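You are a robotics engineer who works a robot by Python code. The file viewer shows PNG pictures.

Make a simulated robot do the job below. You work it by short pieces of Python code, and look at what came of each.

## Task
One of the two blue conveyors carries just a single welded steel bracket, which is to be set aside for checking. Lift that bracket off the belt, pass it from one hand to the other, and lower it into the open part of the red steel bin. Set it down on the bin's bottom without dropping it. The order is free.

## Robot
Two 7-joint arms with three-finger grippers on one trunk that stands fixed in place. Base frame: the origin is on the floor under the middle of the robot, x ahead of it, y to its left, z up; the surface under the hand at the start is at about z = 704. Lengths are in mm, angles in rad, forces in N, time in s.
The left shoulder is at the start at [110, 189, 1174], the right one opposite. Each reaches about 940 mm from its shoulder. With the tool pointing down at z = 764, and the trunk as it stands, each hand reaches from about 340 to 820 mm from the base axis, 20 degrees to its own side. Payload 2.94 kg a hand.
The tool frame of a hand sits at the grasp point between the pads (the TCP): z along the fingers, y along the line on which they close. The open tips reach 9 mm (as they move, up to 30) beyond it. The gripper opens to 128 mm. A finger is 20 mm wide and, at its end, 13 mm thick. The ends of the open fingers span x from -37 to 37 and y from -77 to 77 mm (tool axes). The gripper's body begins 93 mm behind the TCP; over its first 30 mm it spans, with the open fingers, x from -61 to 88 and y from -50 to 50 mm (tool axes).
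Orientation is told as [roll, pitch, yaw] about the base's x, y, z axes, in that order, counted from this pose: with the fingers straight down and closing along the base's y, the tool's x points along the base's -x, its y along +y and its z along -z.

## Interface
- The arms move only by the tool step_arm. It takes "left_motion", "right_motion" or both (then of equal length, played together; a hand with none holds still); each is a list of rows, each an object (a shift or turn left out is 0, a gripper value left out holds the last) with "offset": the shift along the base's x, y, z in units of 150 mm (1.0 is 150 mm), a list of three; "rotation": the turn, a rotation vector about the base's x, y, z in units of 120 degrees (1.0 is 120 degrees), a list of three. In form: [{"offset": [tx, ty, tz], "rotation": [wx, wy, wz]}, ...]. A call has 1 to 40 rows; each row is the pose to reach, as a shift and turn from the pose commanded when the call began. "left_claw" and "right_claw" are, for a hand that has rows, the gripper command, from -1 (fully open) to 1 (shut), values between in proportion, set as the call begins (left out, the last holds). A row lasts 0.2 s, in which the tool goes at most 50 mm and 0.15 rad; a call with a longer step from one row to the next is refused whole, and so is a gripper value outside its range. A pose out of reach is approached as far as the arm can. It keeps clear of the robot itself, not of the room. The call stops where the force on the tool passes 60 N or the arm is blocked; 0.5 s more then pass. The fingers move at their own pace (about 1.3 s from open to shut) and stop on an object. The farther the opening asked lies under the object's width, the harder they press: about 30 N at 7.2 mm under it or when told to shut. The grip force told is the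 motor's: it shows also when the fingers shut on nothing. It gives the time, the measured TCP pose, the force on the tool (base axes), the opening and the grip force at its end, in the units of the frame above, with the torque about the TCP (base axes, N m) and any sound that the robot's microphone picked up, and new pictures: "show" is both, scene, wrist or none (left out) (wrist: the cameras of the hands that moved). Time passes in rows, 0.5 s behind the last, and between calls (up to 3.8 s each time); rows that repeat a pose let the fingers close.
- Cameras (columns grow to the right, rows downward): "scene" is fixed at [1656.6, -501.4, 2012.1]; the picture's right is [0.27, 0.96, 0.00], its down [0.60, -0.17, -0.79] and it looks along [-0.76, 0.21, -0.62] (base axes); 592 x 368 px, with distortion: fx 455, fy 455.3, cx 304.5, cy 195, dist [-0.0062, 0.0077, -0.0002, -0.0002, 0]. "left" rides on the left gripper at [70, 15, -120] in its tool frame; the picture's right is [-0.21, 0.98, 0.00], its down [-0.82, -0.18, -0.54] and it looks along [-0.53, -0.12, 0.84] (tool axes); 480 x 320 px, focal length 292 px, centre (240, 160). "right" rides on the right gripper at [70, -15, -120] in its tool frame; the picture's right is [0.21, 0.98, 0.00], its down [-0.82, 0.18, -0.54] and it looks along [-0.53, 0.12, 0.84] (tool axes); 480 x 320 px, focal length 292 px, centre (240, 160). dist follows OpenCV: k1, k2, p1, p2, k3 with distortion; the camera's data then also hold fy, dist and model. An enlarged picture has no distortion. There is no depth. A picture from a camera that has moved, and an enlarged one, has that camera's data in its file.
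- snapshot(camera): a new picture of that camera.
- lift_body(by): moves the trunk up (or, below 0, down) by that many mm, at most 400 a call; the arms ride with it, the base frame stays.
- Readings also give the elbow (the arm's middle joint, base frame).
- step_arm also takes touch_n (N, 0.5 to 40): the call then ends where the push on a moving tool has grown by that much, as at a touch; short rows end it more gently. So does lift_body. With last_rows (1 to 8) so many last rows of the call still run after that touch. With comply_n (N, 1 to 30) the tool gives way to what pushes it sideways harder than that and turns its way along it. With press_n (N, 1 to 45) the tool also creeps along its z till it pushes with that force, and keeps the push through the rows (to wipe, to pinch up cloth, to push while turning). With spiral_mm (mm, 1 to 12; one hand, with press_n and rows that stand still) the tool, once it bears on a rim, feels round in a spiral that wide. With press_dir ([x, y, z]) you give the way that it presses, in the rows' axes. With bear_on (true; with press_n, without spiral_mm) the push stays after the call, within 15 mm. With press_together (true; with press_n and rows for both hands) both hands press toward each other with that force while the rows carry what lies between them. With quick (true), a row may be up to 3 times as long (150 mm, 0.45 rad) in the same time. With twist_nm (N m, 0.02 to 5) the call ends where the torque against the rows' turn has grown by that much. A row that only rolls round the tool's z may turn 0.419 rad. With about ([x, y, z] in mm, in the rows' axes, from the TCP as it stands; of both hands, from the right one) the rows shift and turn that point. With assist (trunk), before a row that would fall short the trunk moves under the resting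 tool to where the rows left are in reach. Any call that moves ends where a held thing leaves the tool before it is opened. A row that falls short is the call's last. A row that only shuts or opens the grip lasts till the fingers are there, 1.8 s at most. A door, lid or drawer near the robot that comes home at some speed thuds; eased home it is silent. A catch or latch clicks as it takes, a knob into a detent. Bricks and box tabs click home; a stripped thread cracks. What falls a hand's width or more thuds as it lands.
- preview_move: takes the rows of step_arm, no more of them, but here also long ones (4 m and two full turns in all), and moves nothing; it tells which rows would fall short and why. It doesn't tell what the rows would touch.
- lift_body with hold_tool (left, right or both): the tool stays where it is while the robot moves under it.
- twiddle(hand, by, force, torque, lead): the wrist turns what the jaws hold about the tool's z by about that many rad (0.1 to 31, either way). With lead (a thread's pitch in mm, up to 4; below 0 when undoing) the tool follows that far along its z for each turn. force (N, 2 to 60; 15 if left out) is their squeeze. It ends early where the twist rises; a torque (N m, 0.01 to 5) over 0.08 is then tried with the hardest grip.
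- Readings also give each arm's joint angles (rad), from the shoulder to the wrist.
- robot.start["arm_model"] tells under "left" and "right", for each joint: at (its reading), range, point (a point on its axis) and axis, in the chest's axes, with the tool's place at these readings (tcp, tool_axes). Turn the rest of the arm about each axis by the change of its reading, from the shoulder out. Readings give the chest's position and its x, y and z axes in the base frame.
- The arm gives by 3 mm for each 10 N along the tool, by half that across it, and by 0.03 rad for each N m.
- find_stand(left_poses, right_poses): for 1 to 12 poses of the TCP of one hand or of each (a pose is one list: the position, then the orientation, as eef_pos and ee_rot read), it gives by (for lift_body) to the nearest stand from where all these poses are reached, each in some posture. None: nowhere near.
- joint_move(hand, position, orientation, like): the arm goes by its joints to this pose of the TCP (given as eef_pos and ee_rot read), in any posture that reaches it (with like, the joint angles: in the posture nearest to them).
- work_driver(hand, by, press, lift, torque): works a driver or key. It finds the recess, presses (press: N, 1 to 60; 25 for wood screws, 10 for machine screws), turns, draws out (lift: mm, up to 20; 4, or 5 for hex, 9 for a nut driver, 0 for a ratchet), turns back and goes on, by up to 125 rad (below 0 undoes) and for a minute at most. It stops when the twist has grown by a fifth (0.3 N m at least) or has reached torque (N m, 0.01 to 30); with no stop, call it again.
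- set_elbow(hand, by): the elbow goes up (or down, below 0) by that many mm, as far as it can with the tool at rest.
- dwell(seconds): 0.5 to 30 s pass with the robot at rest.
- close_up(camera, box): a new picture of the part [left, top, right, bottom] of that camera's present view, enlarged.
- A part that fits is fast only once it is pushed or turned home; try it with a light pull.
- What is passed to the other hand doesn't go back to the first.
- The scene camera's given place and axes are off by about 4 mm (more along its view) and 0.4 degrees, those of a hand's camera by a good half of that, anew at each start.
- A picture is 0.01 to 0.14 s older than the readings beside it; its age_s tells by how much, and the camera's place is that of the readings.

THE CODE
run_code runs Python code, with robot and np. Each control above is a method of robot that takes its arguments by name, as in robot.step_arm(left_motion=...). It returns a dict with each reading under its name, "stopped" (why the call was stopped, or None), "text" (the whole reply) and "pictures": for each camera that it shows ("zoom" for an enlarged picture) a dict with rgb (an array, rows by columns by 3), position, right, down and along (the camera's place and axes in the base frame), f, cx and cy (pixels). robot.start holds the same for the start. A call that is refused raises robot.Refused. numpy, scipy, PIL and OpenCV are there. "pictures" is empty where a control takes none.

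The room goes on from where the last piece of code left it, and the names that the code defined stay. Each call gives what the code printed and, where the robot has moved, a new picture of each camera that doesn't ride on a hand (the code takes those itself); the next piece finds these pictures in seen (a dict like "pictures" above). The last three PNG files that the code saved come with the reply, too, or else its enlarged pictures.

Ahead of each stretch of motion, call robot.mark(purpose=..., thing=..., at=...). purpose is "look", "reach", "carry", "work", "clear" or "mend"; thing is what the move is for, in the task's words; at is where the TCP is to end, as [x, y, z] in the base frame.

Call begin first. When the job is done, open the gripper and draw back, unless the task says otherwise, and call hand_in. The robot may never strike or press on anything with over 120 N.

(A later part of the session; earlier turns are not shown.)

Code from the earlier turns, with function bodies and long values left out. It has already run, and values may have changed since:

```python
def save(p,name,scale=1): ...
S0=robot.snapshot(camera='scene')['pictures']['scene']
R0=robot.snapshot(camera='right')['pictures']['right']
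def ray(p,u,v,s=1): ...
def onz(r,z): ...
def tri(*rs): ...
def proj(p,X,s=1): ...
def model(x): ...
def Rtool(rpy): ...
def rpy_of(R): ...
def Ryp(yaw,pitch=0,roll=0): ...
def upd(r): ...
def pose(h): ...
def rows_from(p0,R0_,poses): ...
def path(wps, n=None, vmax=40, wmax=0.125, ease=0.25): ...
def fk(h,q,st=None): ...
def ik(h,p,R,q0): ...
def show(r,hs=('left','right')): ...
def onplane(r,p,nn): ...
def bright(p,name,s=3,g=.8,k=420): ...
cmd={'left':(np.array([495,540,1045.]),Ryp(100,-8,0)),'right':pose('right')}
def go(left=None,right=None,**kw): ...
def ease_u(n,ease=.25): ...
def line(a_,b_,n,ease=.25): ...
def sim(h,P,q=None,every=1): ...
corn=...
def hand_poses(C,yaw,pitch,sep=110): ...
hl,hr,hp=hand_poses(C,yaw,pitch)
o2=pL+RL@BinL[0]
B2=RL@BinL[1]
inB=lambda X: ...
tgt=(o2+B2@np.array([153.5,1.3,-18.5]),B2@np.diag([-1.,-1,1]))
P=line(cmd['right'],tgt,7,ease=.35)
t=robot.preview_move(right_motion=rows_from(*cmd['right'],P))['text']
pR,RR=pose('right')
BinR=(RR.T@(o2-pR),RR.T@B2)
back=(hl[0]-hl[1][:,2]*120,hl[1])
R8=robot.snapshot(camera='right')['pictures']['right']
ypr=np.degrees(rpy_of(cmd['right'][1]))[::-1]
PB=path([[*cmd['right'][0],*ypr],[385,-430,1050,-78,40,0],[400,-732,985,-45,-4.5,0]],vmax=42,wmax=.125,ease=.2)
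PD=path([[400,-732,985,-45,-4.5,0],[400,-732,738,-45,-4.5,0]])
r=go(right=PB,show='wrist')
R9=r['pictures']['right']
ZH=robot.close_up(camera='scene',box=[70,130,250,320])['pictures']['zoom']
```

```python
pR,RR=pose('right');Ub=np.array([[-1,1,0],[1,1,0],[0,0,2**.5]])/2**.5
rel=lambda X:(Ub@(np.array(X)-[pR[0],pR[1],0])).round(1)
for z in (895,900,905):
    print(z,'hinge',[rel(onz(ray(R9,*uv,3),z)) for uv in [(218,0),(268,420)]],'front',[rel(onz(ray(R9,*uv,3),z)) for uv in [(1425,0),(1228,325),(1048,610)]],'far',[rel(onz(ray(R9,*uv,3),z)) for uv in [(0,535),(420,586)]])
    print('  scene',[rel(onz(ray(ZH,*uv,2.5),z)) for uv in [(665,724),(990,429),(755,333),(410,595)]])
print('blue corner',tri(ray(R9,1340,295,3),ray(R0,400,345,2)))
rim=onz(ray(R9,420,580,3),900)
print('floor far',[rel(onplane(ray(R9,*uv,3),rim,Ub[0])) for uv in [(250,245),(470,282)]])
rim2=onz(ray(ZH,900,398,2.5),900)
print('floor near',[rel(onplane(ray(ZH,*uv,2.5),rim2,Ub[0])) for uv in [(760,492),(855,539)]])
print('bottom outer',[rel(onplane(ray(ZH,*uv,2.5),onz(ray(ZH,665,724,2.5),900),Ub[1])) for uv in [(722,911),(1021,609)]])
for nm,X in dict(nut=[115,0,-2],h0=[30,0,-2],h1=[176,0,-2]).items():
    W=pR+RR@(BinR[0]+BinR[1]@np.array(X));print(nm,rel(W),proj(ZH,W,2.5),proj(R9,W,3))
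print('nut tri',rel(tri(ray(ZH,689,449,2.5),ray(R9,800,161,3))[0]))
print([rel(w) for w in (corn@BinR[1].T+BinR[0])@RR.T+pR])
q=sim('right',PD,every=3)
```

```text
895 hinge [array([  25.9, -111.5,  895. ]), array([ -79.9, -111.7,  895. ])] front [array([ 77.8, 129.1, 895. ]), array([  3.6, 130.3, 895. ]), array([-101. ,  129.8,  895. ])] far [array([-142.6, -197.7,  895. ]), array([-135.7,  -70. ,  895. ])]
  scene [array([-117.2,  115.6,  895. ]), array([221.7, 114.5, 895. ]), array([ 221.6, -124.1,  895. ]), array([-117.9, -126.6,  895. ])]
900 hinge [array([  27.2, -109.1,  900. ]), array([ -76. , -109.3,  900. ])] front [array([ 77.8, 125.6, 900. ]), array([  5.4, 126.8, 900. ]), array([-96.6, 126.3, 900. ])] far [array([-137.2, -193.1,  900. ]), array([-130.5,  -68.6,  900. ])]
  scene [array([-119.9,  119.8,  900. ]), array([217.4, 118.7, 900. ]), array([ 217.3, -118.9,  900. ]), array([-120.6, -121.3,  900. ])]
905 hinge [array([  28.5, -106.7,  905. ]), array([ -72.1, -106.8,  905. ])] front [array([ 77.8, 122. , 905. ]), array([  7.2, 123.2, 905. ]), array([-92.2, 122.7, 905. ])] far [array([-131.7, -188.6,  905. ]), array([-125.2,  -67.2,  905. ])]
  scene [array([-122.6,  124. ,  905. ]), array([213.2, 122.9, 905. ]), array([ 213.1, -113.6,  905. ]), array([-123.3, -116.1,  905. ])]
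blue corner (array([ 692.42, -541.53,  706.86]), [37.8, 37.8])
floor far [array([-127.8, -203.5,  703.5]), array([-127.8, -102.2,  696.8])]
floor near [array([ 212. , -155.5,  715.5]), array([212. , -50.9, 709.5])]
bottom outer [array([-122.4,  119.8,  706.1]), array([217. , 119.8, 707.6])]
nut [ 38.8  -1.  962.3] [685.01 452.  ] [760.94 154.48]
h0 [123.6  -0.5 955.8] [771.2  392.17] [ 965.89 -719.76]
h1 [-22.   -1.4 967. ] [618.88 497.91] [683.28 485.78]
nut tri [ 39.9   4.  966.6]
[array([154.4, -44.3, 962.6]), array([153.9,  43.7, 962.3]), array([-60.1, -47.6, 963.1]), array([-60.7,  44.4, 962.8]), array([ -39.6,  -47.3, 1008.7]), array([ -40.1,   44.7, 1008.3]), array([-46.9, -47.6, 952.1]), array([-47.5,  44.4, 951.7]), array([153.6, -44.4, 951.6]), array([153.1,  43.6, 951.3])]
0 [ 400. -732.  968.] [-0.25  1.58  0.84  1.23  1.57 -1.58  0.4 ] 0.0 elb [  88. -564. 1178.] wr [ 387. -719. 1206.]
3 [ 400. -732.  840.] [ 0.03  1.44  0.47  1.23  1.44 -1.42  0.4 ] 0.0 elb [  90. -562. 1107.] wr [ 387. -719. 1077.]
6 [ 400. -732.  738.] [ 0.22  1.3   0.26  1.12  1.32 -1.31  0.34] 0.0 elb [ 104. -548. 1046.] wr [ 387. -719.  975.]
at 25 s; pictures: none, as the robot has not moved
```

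```python
robot.mark(purpose='carry',thing='welded steel bracket into the red steel bin',at=[403,-728,740])
Rb=Ryp(-45,-4.5,0)
PD=path([[400,-732,985,-45,-4.5,0],[403,-728,762,-45,-4.5,0]],vmax=30,ease=.3);print(len(PD))
r=go(right=PD);show(r,['right'])
if r['stopped'] is None and 'leant' not in r['text'] and r['right_elbow'][2]>1010:
    r=go(right=[(np.array([403,-728,z]),Rb) for z in (758,754,750,747,744.5,742,740,738,736,734)],touch_n=3);show(r,['right'])
R10=robot.snapshot(camera='right')['pictures']['right'];bright(R10,'r10.png',3,k=320)
ZI=robot.close_up(camera='scene',box=[70,130,250,320])['pictures']['zoom'];save(ZI,'zi.png',2.5)
```

```text
9
t 27.0 stopped None
right {'eef_pos': [402.9, -728.1, 759.0], 'ee_rot': [0.0, -0.079, -0.79], 'wrist_force': [-0.1, 0.5, 0.8], 'wrist_torque': [-0.13, -0.13, -0.01], 'grip_width': 88.5, 'grasp_force': 29.6, 'joint angles': [0.129, 1.497, 0.066, 1.155, 1.604, -1.143, 0.394], 'elbow': [111.7, -564.1, 1111.9]}
{"right joints allow a turn about the tool's z of": [2.618, -3.316], 'trunk travel left (down, up)': [-373.0, 174.0], 'chest position': [62.2, -0.7, 1162.9], 'chest axes': [[0.859, 0.0002, -0.5121], [0.0, 1.0, 0.0004], [0.5121, -0.0003, 0.859]]}
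t 29.3 stopped stopped in row 9 (right hand): the force on the tool changed by as much as was asked; the commanded pose now lies on the row's line, as far along as the tool got
right {'eef_pos': [403.6, -726.8, 741.8], 'ee_rot': [0.003, -0.072, -0.786], 'wrist_force': [-0.7, -0.5, -0.5], 'wrist_torque': [-0.03, -0.19, 0.08], 'grip_width': 88.5, 'grasp_force': 29.2, 'joint angles': [0.192, 1.461, 0.019, 1.117, 1.578, -1.145, 0.372], 'elbow': [113.3, -559.0, 1097.0]}
{"right joints allow a turn about the tool's z of": [2.618, -3.316], 'trunk travel left (down, up)': [-371.0, 176.0], 'chest position': [61.8, -0.2, 1162.9], 'chest axes': [[0.8591, 0.0, -0.5118], [0.0, 1.0, -0.0001], [0.5118, 0.0001, 0.8591]], 'stopped in row 9 (right hand)': "the force on the tool changed by as much as was asked; the commanded pose now lies on the row's line, as far along as the tool got"}
at 29 s; pictures: scene, r10.png, zi.png
```

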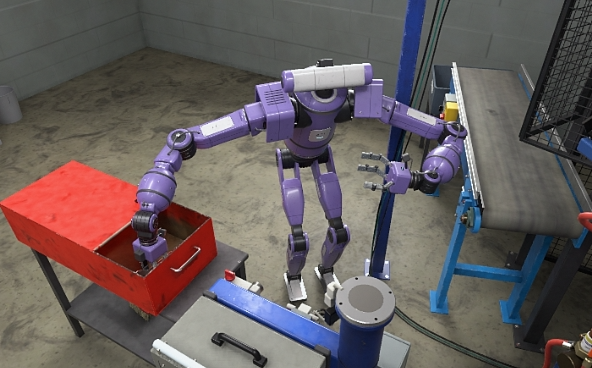

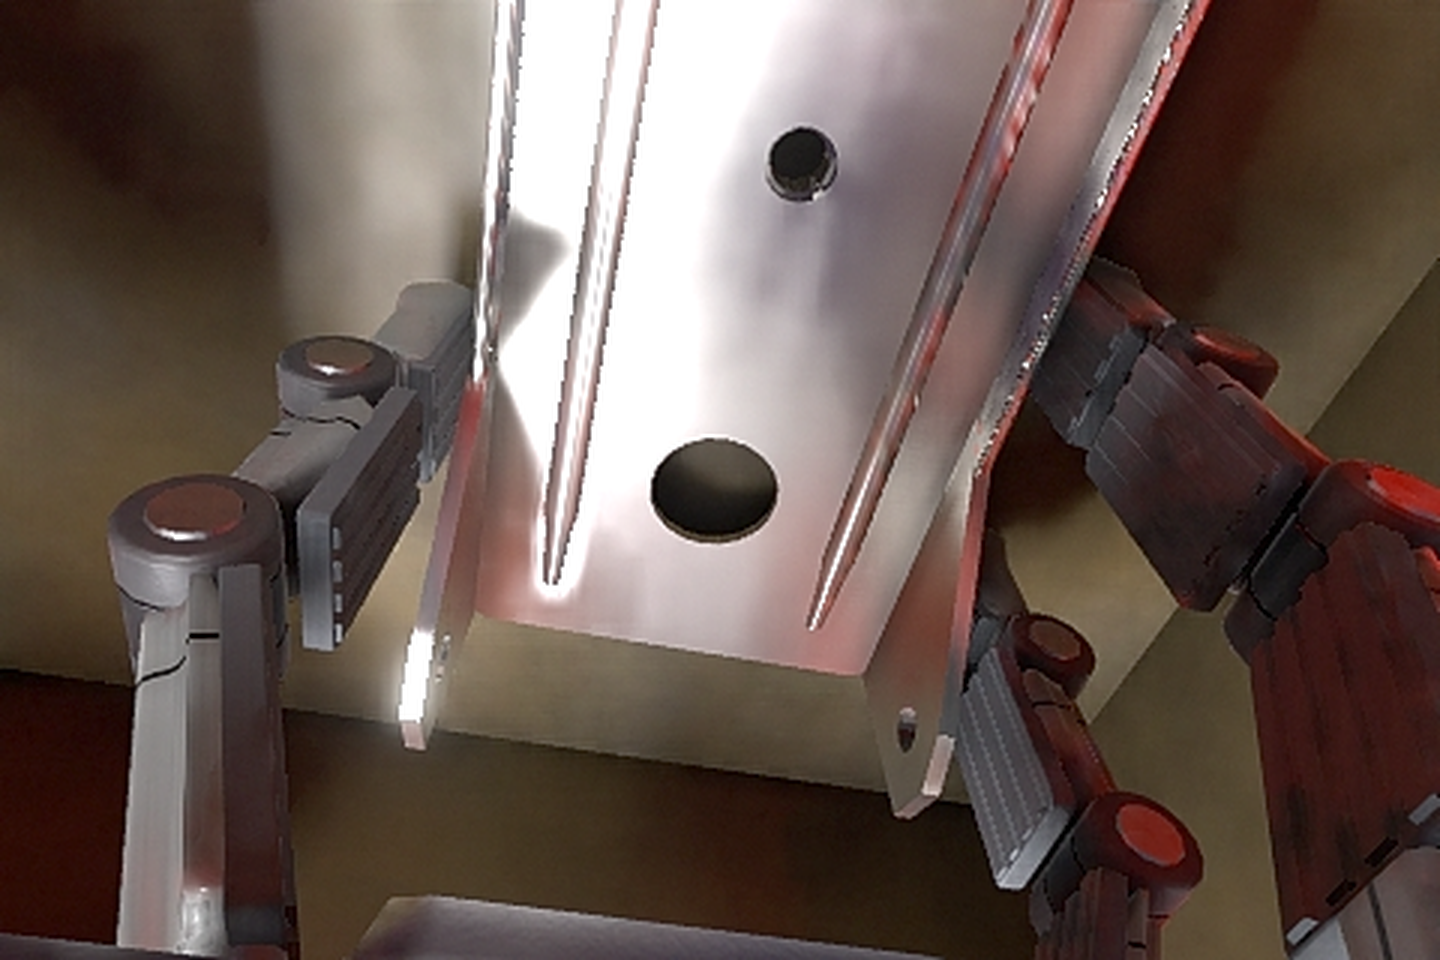

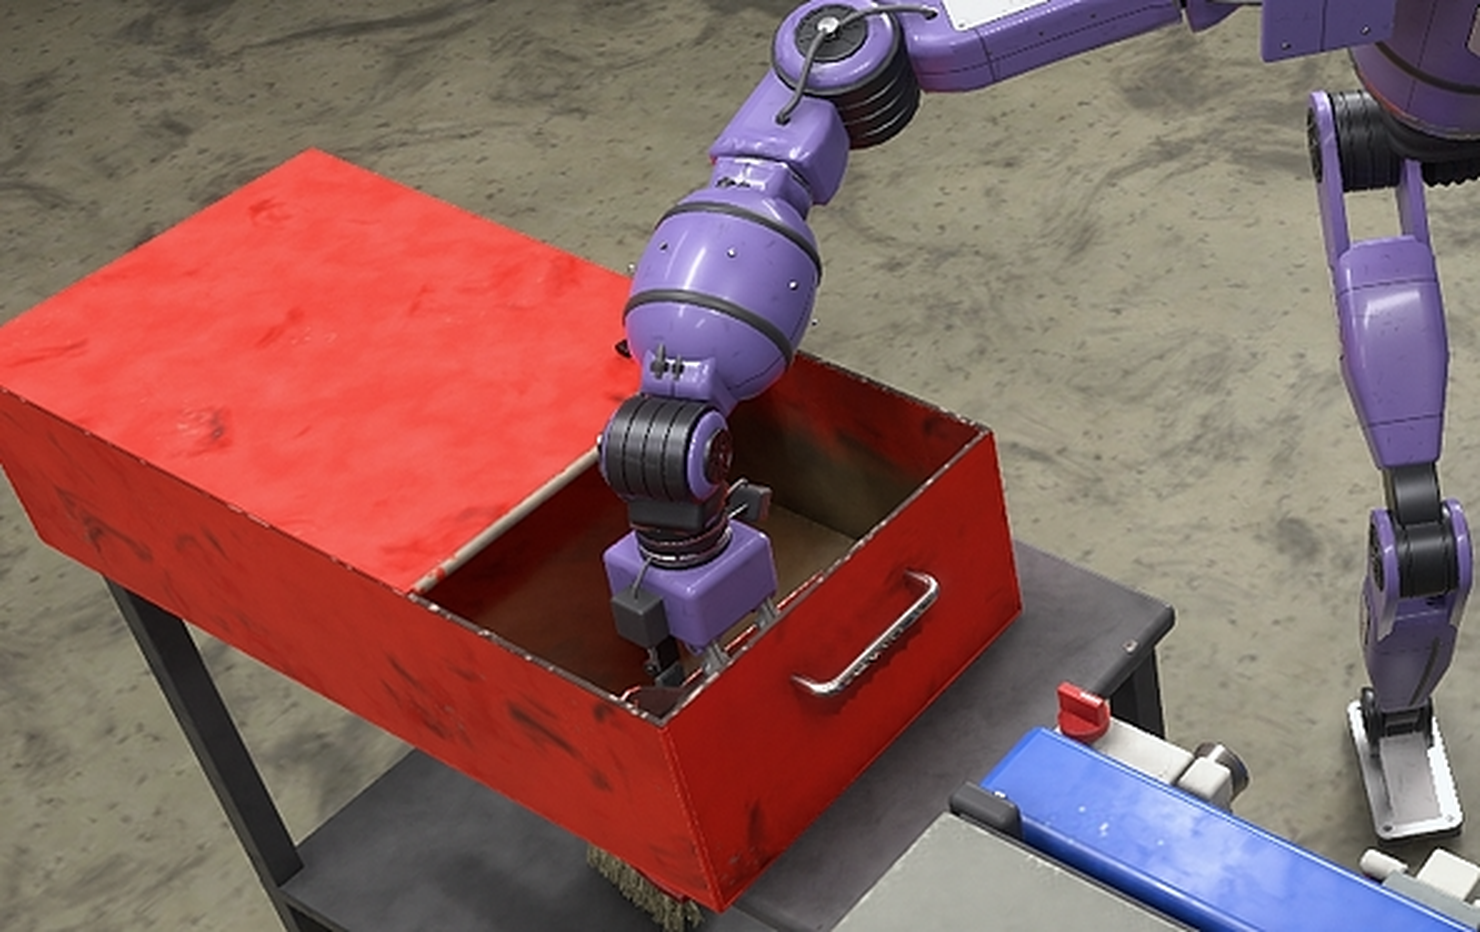

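```python
def plane_of(p,a_,b_,s):
    r1=ray(p,*a_,s);r2=ray(p,*b_,s);nn=np.cross(r1[1],r2[1]);return r1[0],nn/np.linalg.norm(nn)
pl=plane_of(R9,(250,245),(470,282),3)
print('floor line',[rel(onplane(ray(R10,*uv,3),*pl)) for uv in [(0,668),(440,733),(880,793)]])
p2,R2=pose('right');print('bracket',[rel(w) for w in (corn@BinR[1].T+BinR[0])@R2.T+p2][6:])
print('front wall foot',[rel(onplane(ray(R10,*uv,3),onz(ray(R9,1228,325,3),900),Ub[1])) for uv in [(1438,260),(1095,715)]])
```

```text
floor line [array([-121.6, -148.8,  712.1]), array([-115.3,  -39.9,  717.4]), array([-109.8,   74.6,  720.6])]
bracket [array([-45.2, -39.9, 709.9]), array([-45.4,  52.1, 709.8]), array([155.3, -37.6, 710.9]), array([155.2,  50.4, 710.8])]
front wall foot [array([ 46.9, 126.8, 707.8]), array([-82.6, 126.8, 706.9])]
at 29 s; pictures: none, as the robot has not moved
```

```python
robot.mark(purpose='clear',thing='welded steel bracket',at=[401,-729,1010])
r=go(right=[cmd['right']],right_claw=-1);show(r,['right'])
if r['right_grip_width']>110:
    PU=line(cmd['right'],(np.array([401,-729,1010.]),cmd['right'][1]),9,ease=.3)
    r=go(right=PU,show='wrist');print(r['text'])
R11=robot.snapshot(camera='right')['pictures']['right'];bright(R11,'r11.png',3,k=320)
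ZJ=robot.close_up(camera='scene',box=[70,180,250,330])['pictures']['zoom'];save(ZJ,'zj.png',2)
save(robot.snapshot(camera='scene')['pictures']['scene'],'s1.png',2.5)
```

```text
t 31.0 stopped None
right {'eef_pos': [401.9, -729.4, 739.2], 'ee_rot': [0.001, -0.072, -0.786], 'wrist_force': [0.2, 0.0, 0.2], 'mean force': [0.02, 0.02, -0.04], 'wrist_torque': [-0.01, 0.01, -0.02], 'grip_width': 127.6, 'grasp_force': 0.1, 'joint angles': [0.199, 1.457, 0.014, 1.11, 1.574, -1.145, 0.367], 'elbow': [118.0, -557.1, 1093.9]}
{"right joints allow a turn about the tool's z of": [2.618, -3.316], 'trunk travel left (down, up)': [-371.0, 176.0], 'chest position': [61.9, -0.4, 1162.9], 'chest axes': [[0.8591, 0.0, -0.5119], [0.0, 1.0, 0.0001], [0.5119, -0.0001, 0.8591]]}
t: 33.2
left_eef_pos: [460.7, 45.2, 1088.7]
left_ee_rot: [-3.132, 1.397, -1.821]
left_wrist_force: [-1.1, 0.0, -0.3]
left_wrist_torque: [-0.04, -0.01, 0.0]
left_grip_width: 128.0
left_grasp_force: 0.0
left_joint angles: [1.061, 1.295, -0.62, 1.967, -0.063, 0.997, -1.695]
left_elbow: [277.7, 501.3, 1057.0]
right_eef_pos: [400.1, -730.2, 1009.3]
right_ee_rot: [0.004, -0.077, -0.786]
right_wrist_force: [0.2, 0.5, 0.3]
right_wrist_torque: [0.02, 0.02, 0.0]
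right_grip_width: 127.6
right_grasp_force: 0.0
right_joint angles: [-0.344, 1.628, 0.976, 1.197, 1.602, -1.637, 0.387]
right_elbow: [91.7, -557.1, 1196.2]
right joints allow a turn about the tool's z of: [2.618, -3.316]
trunk travel left (down, up): [-371.0, 176.0]
chest position: [61.9, -0.1, 1163.3]
chest axes: [[0.8588, 0.0, -0.5123], [0.0, 1.0, 0.0], [0.5123, 0.0, 0.8588]]
at 33 s; pictures: scene, r11.png, zj.png, s1.png
```

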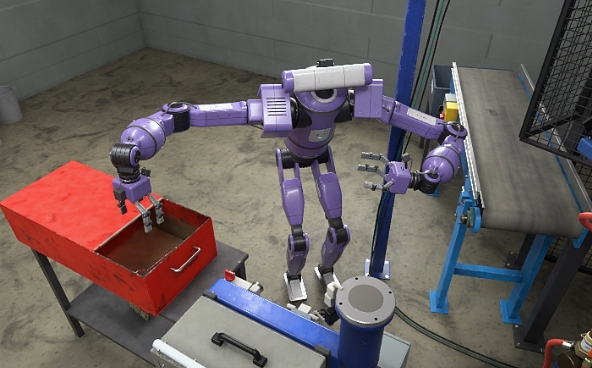

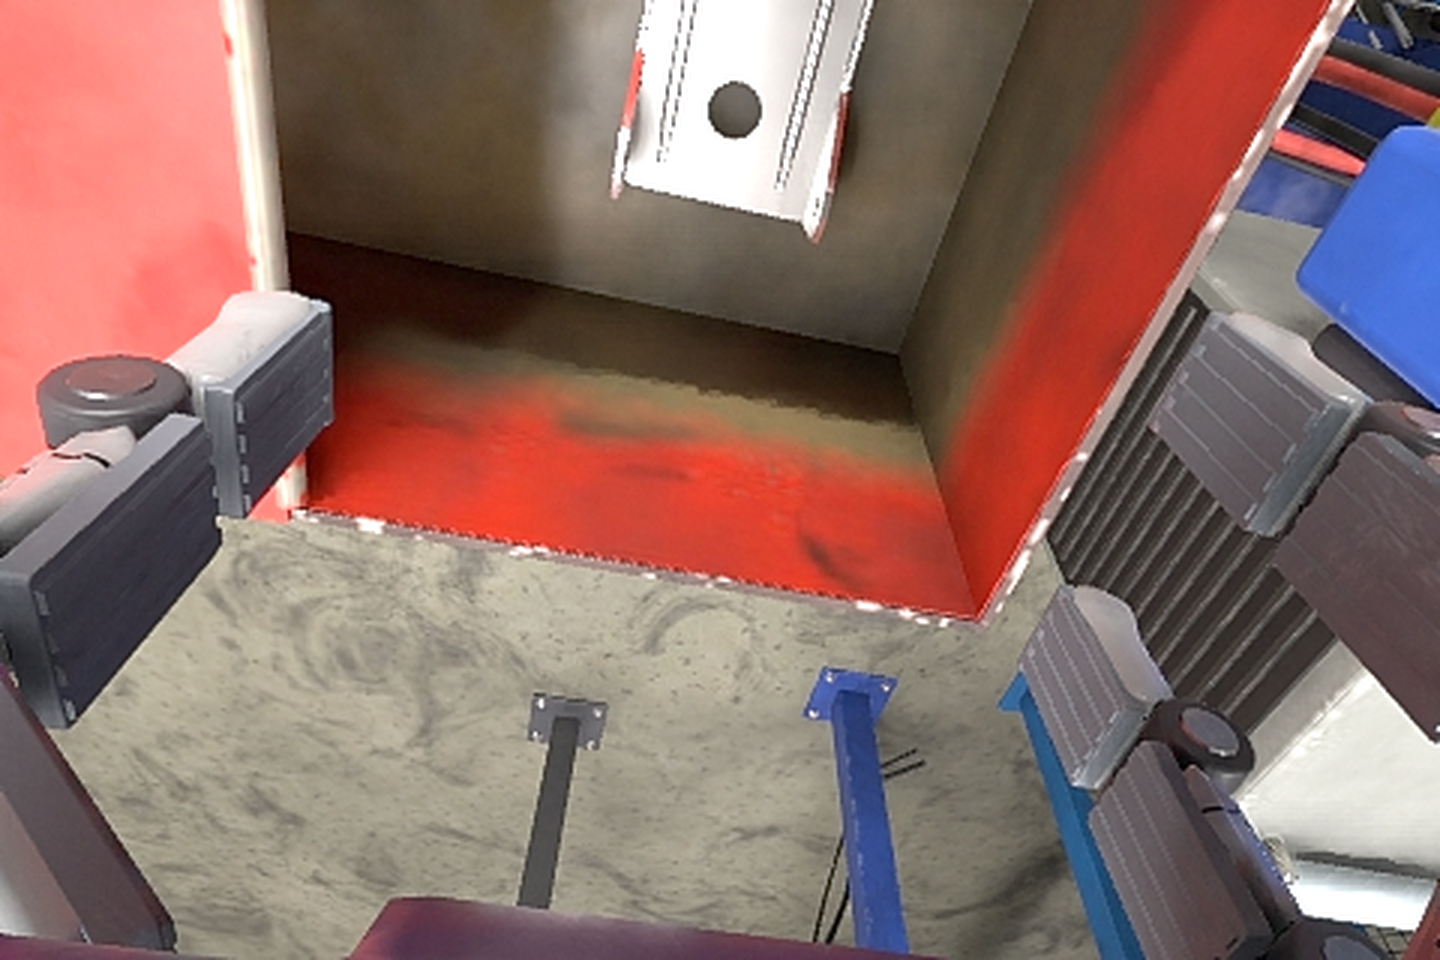

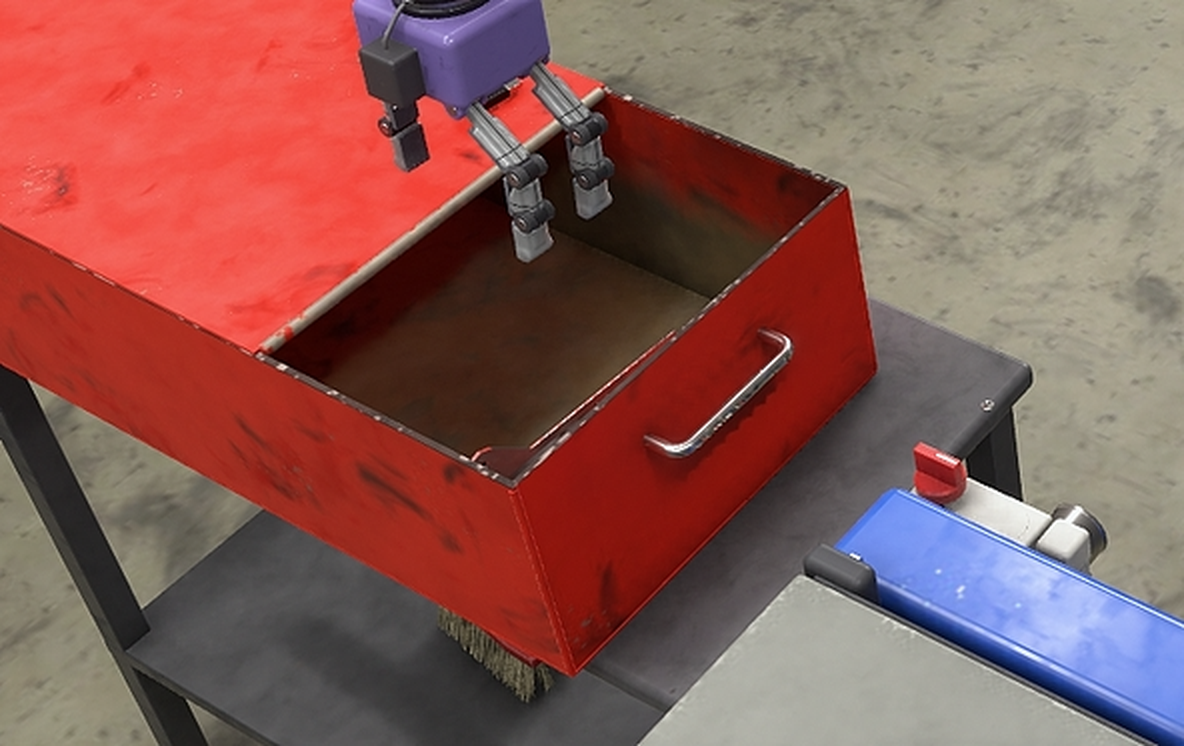

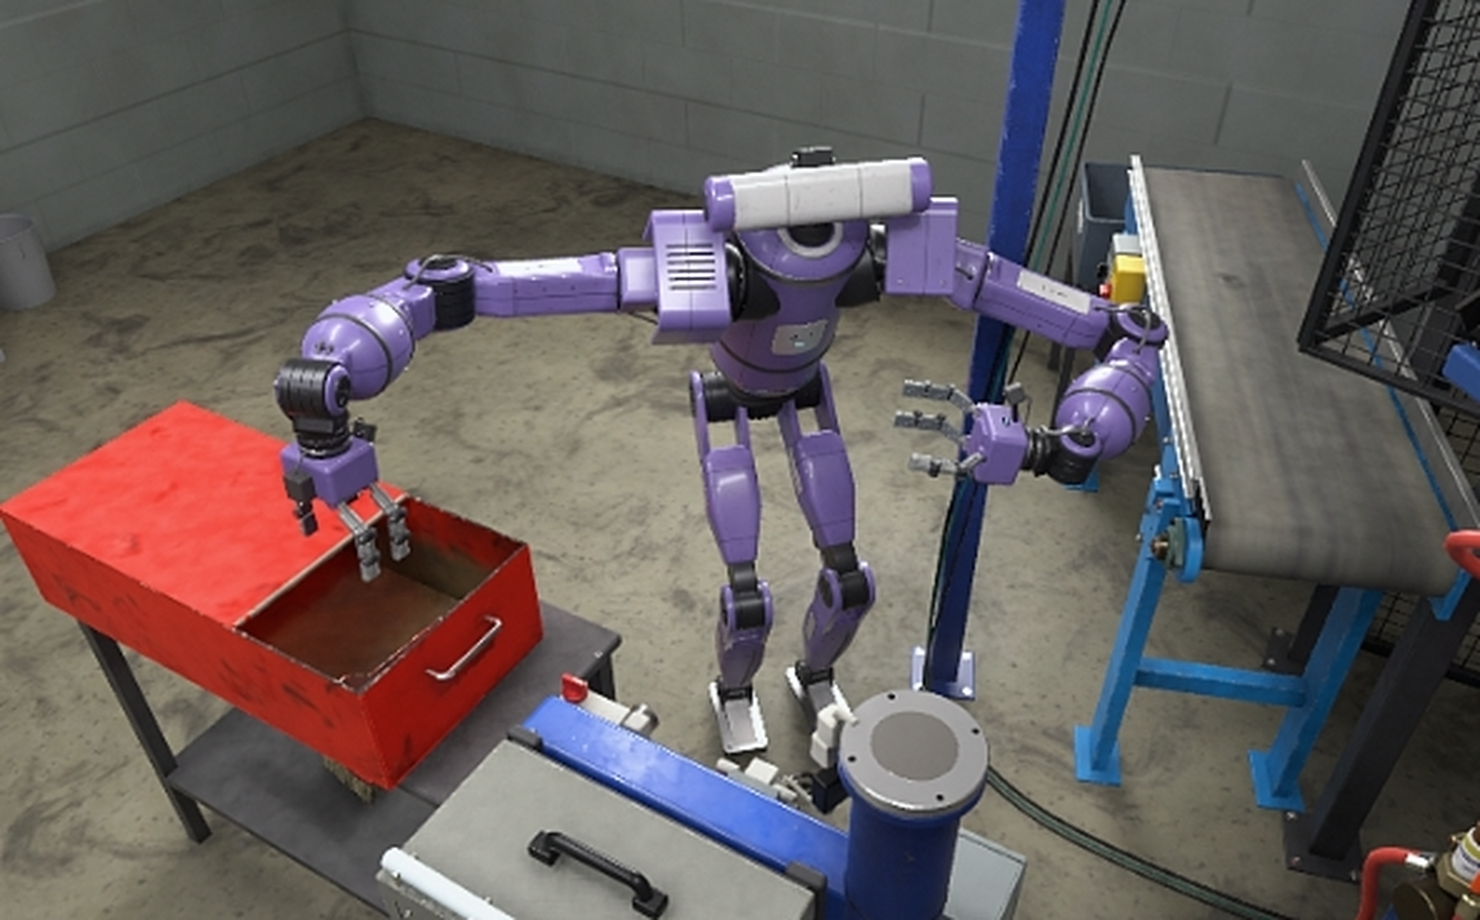

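Request:
hand_in()

```text
Handed in.
```

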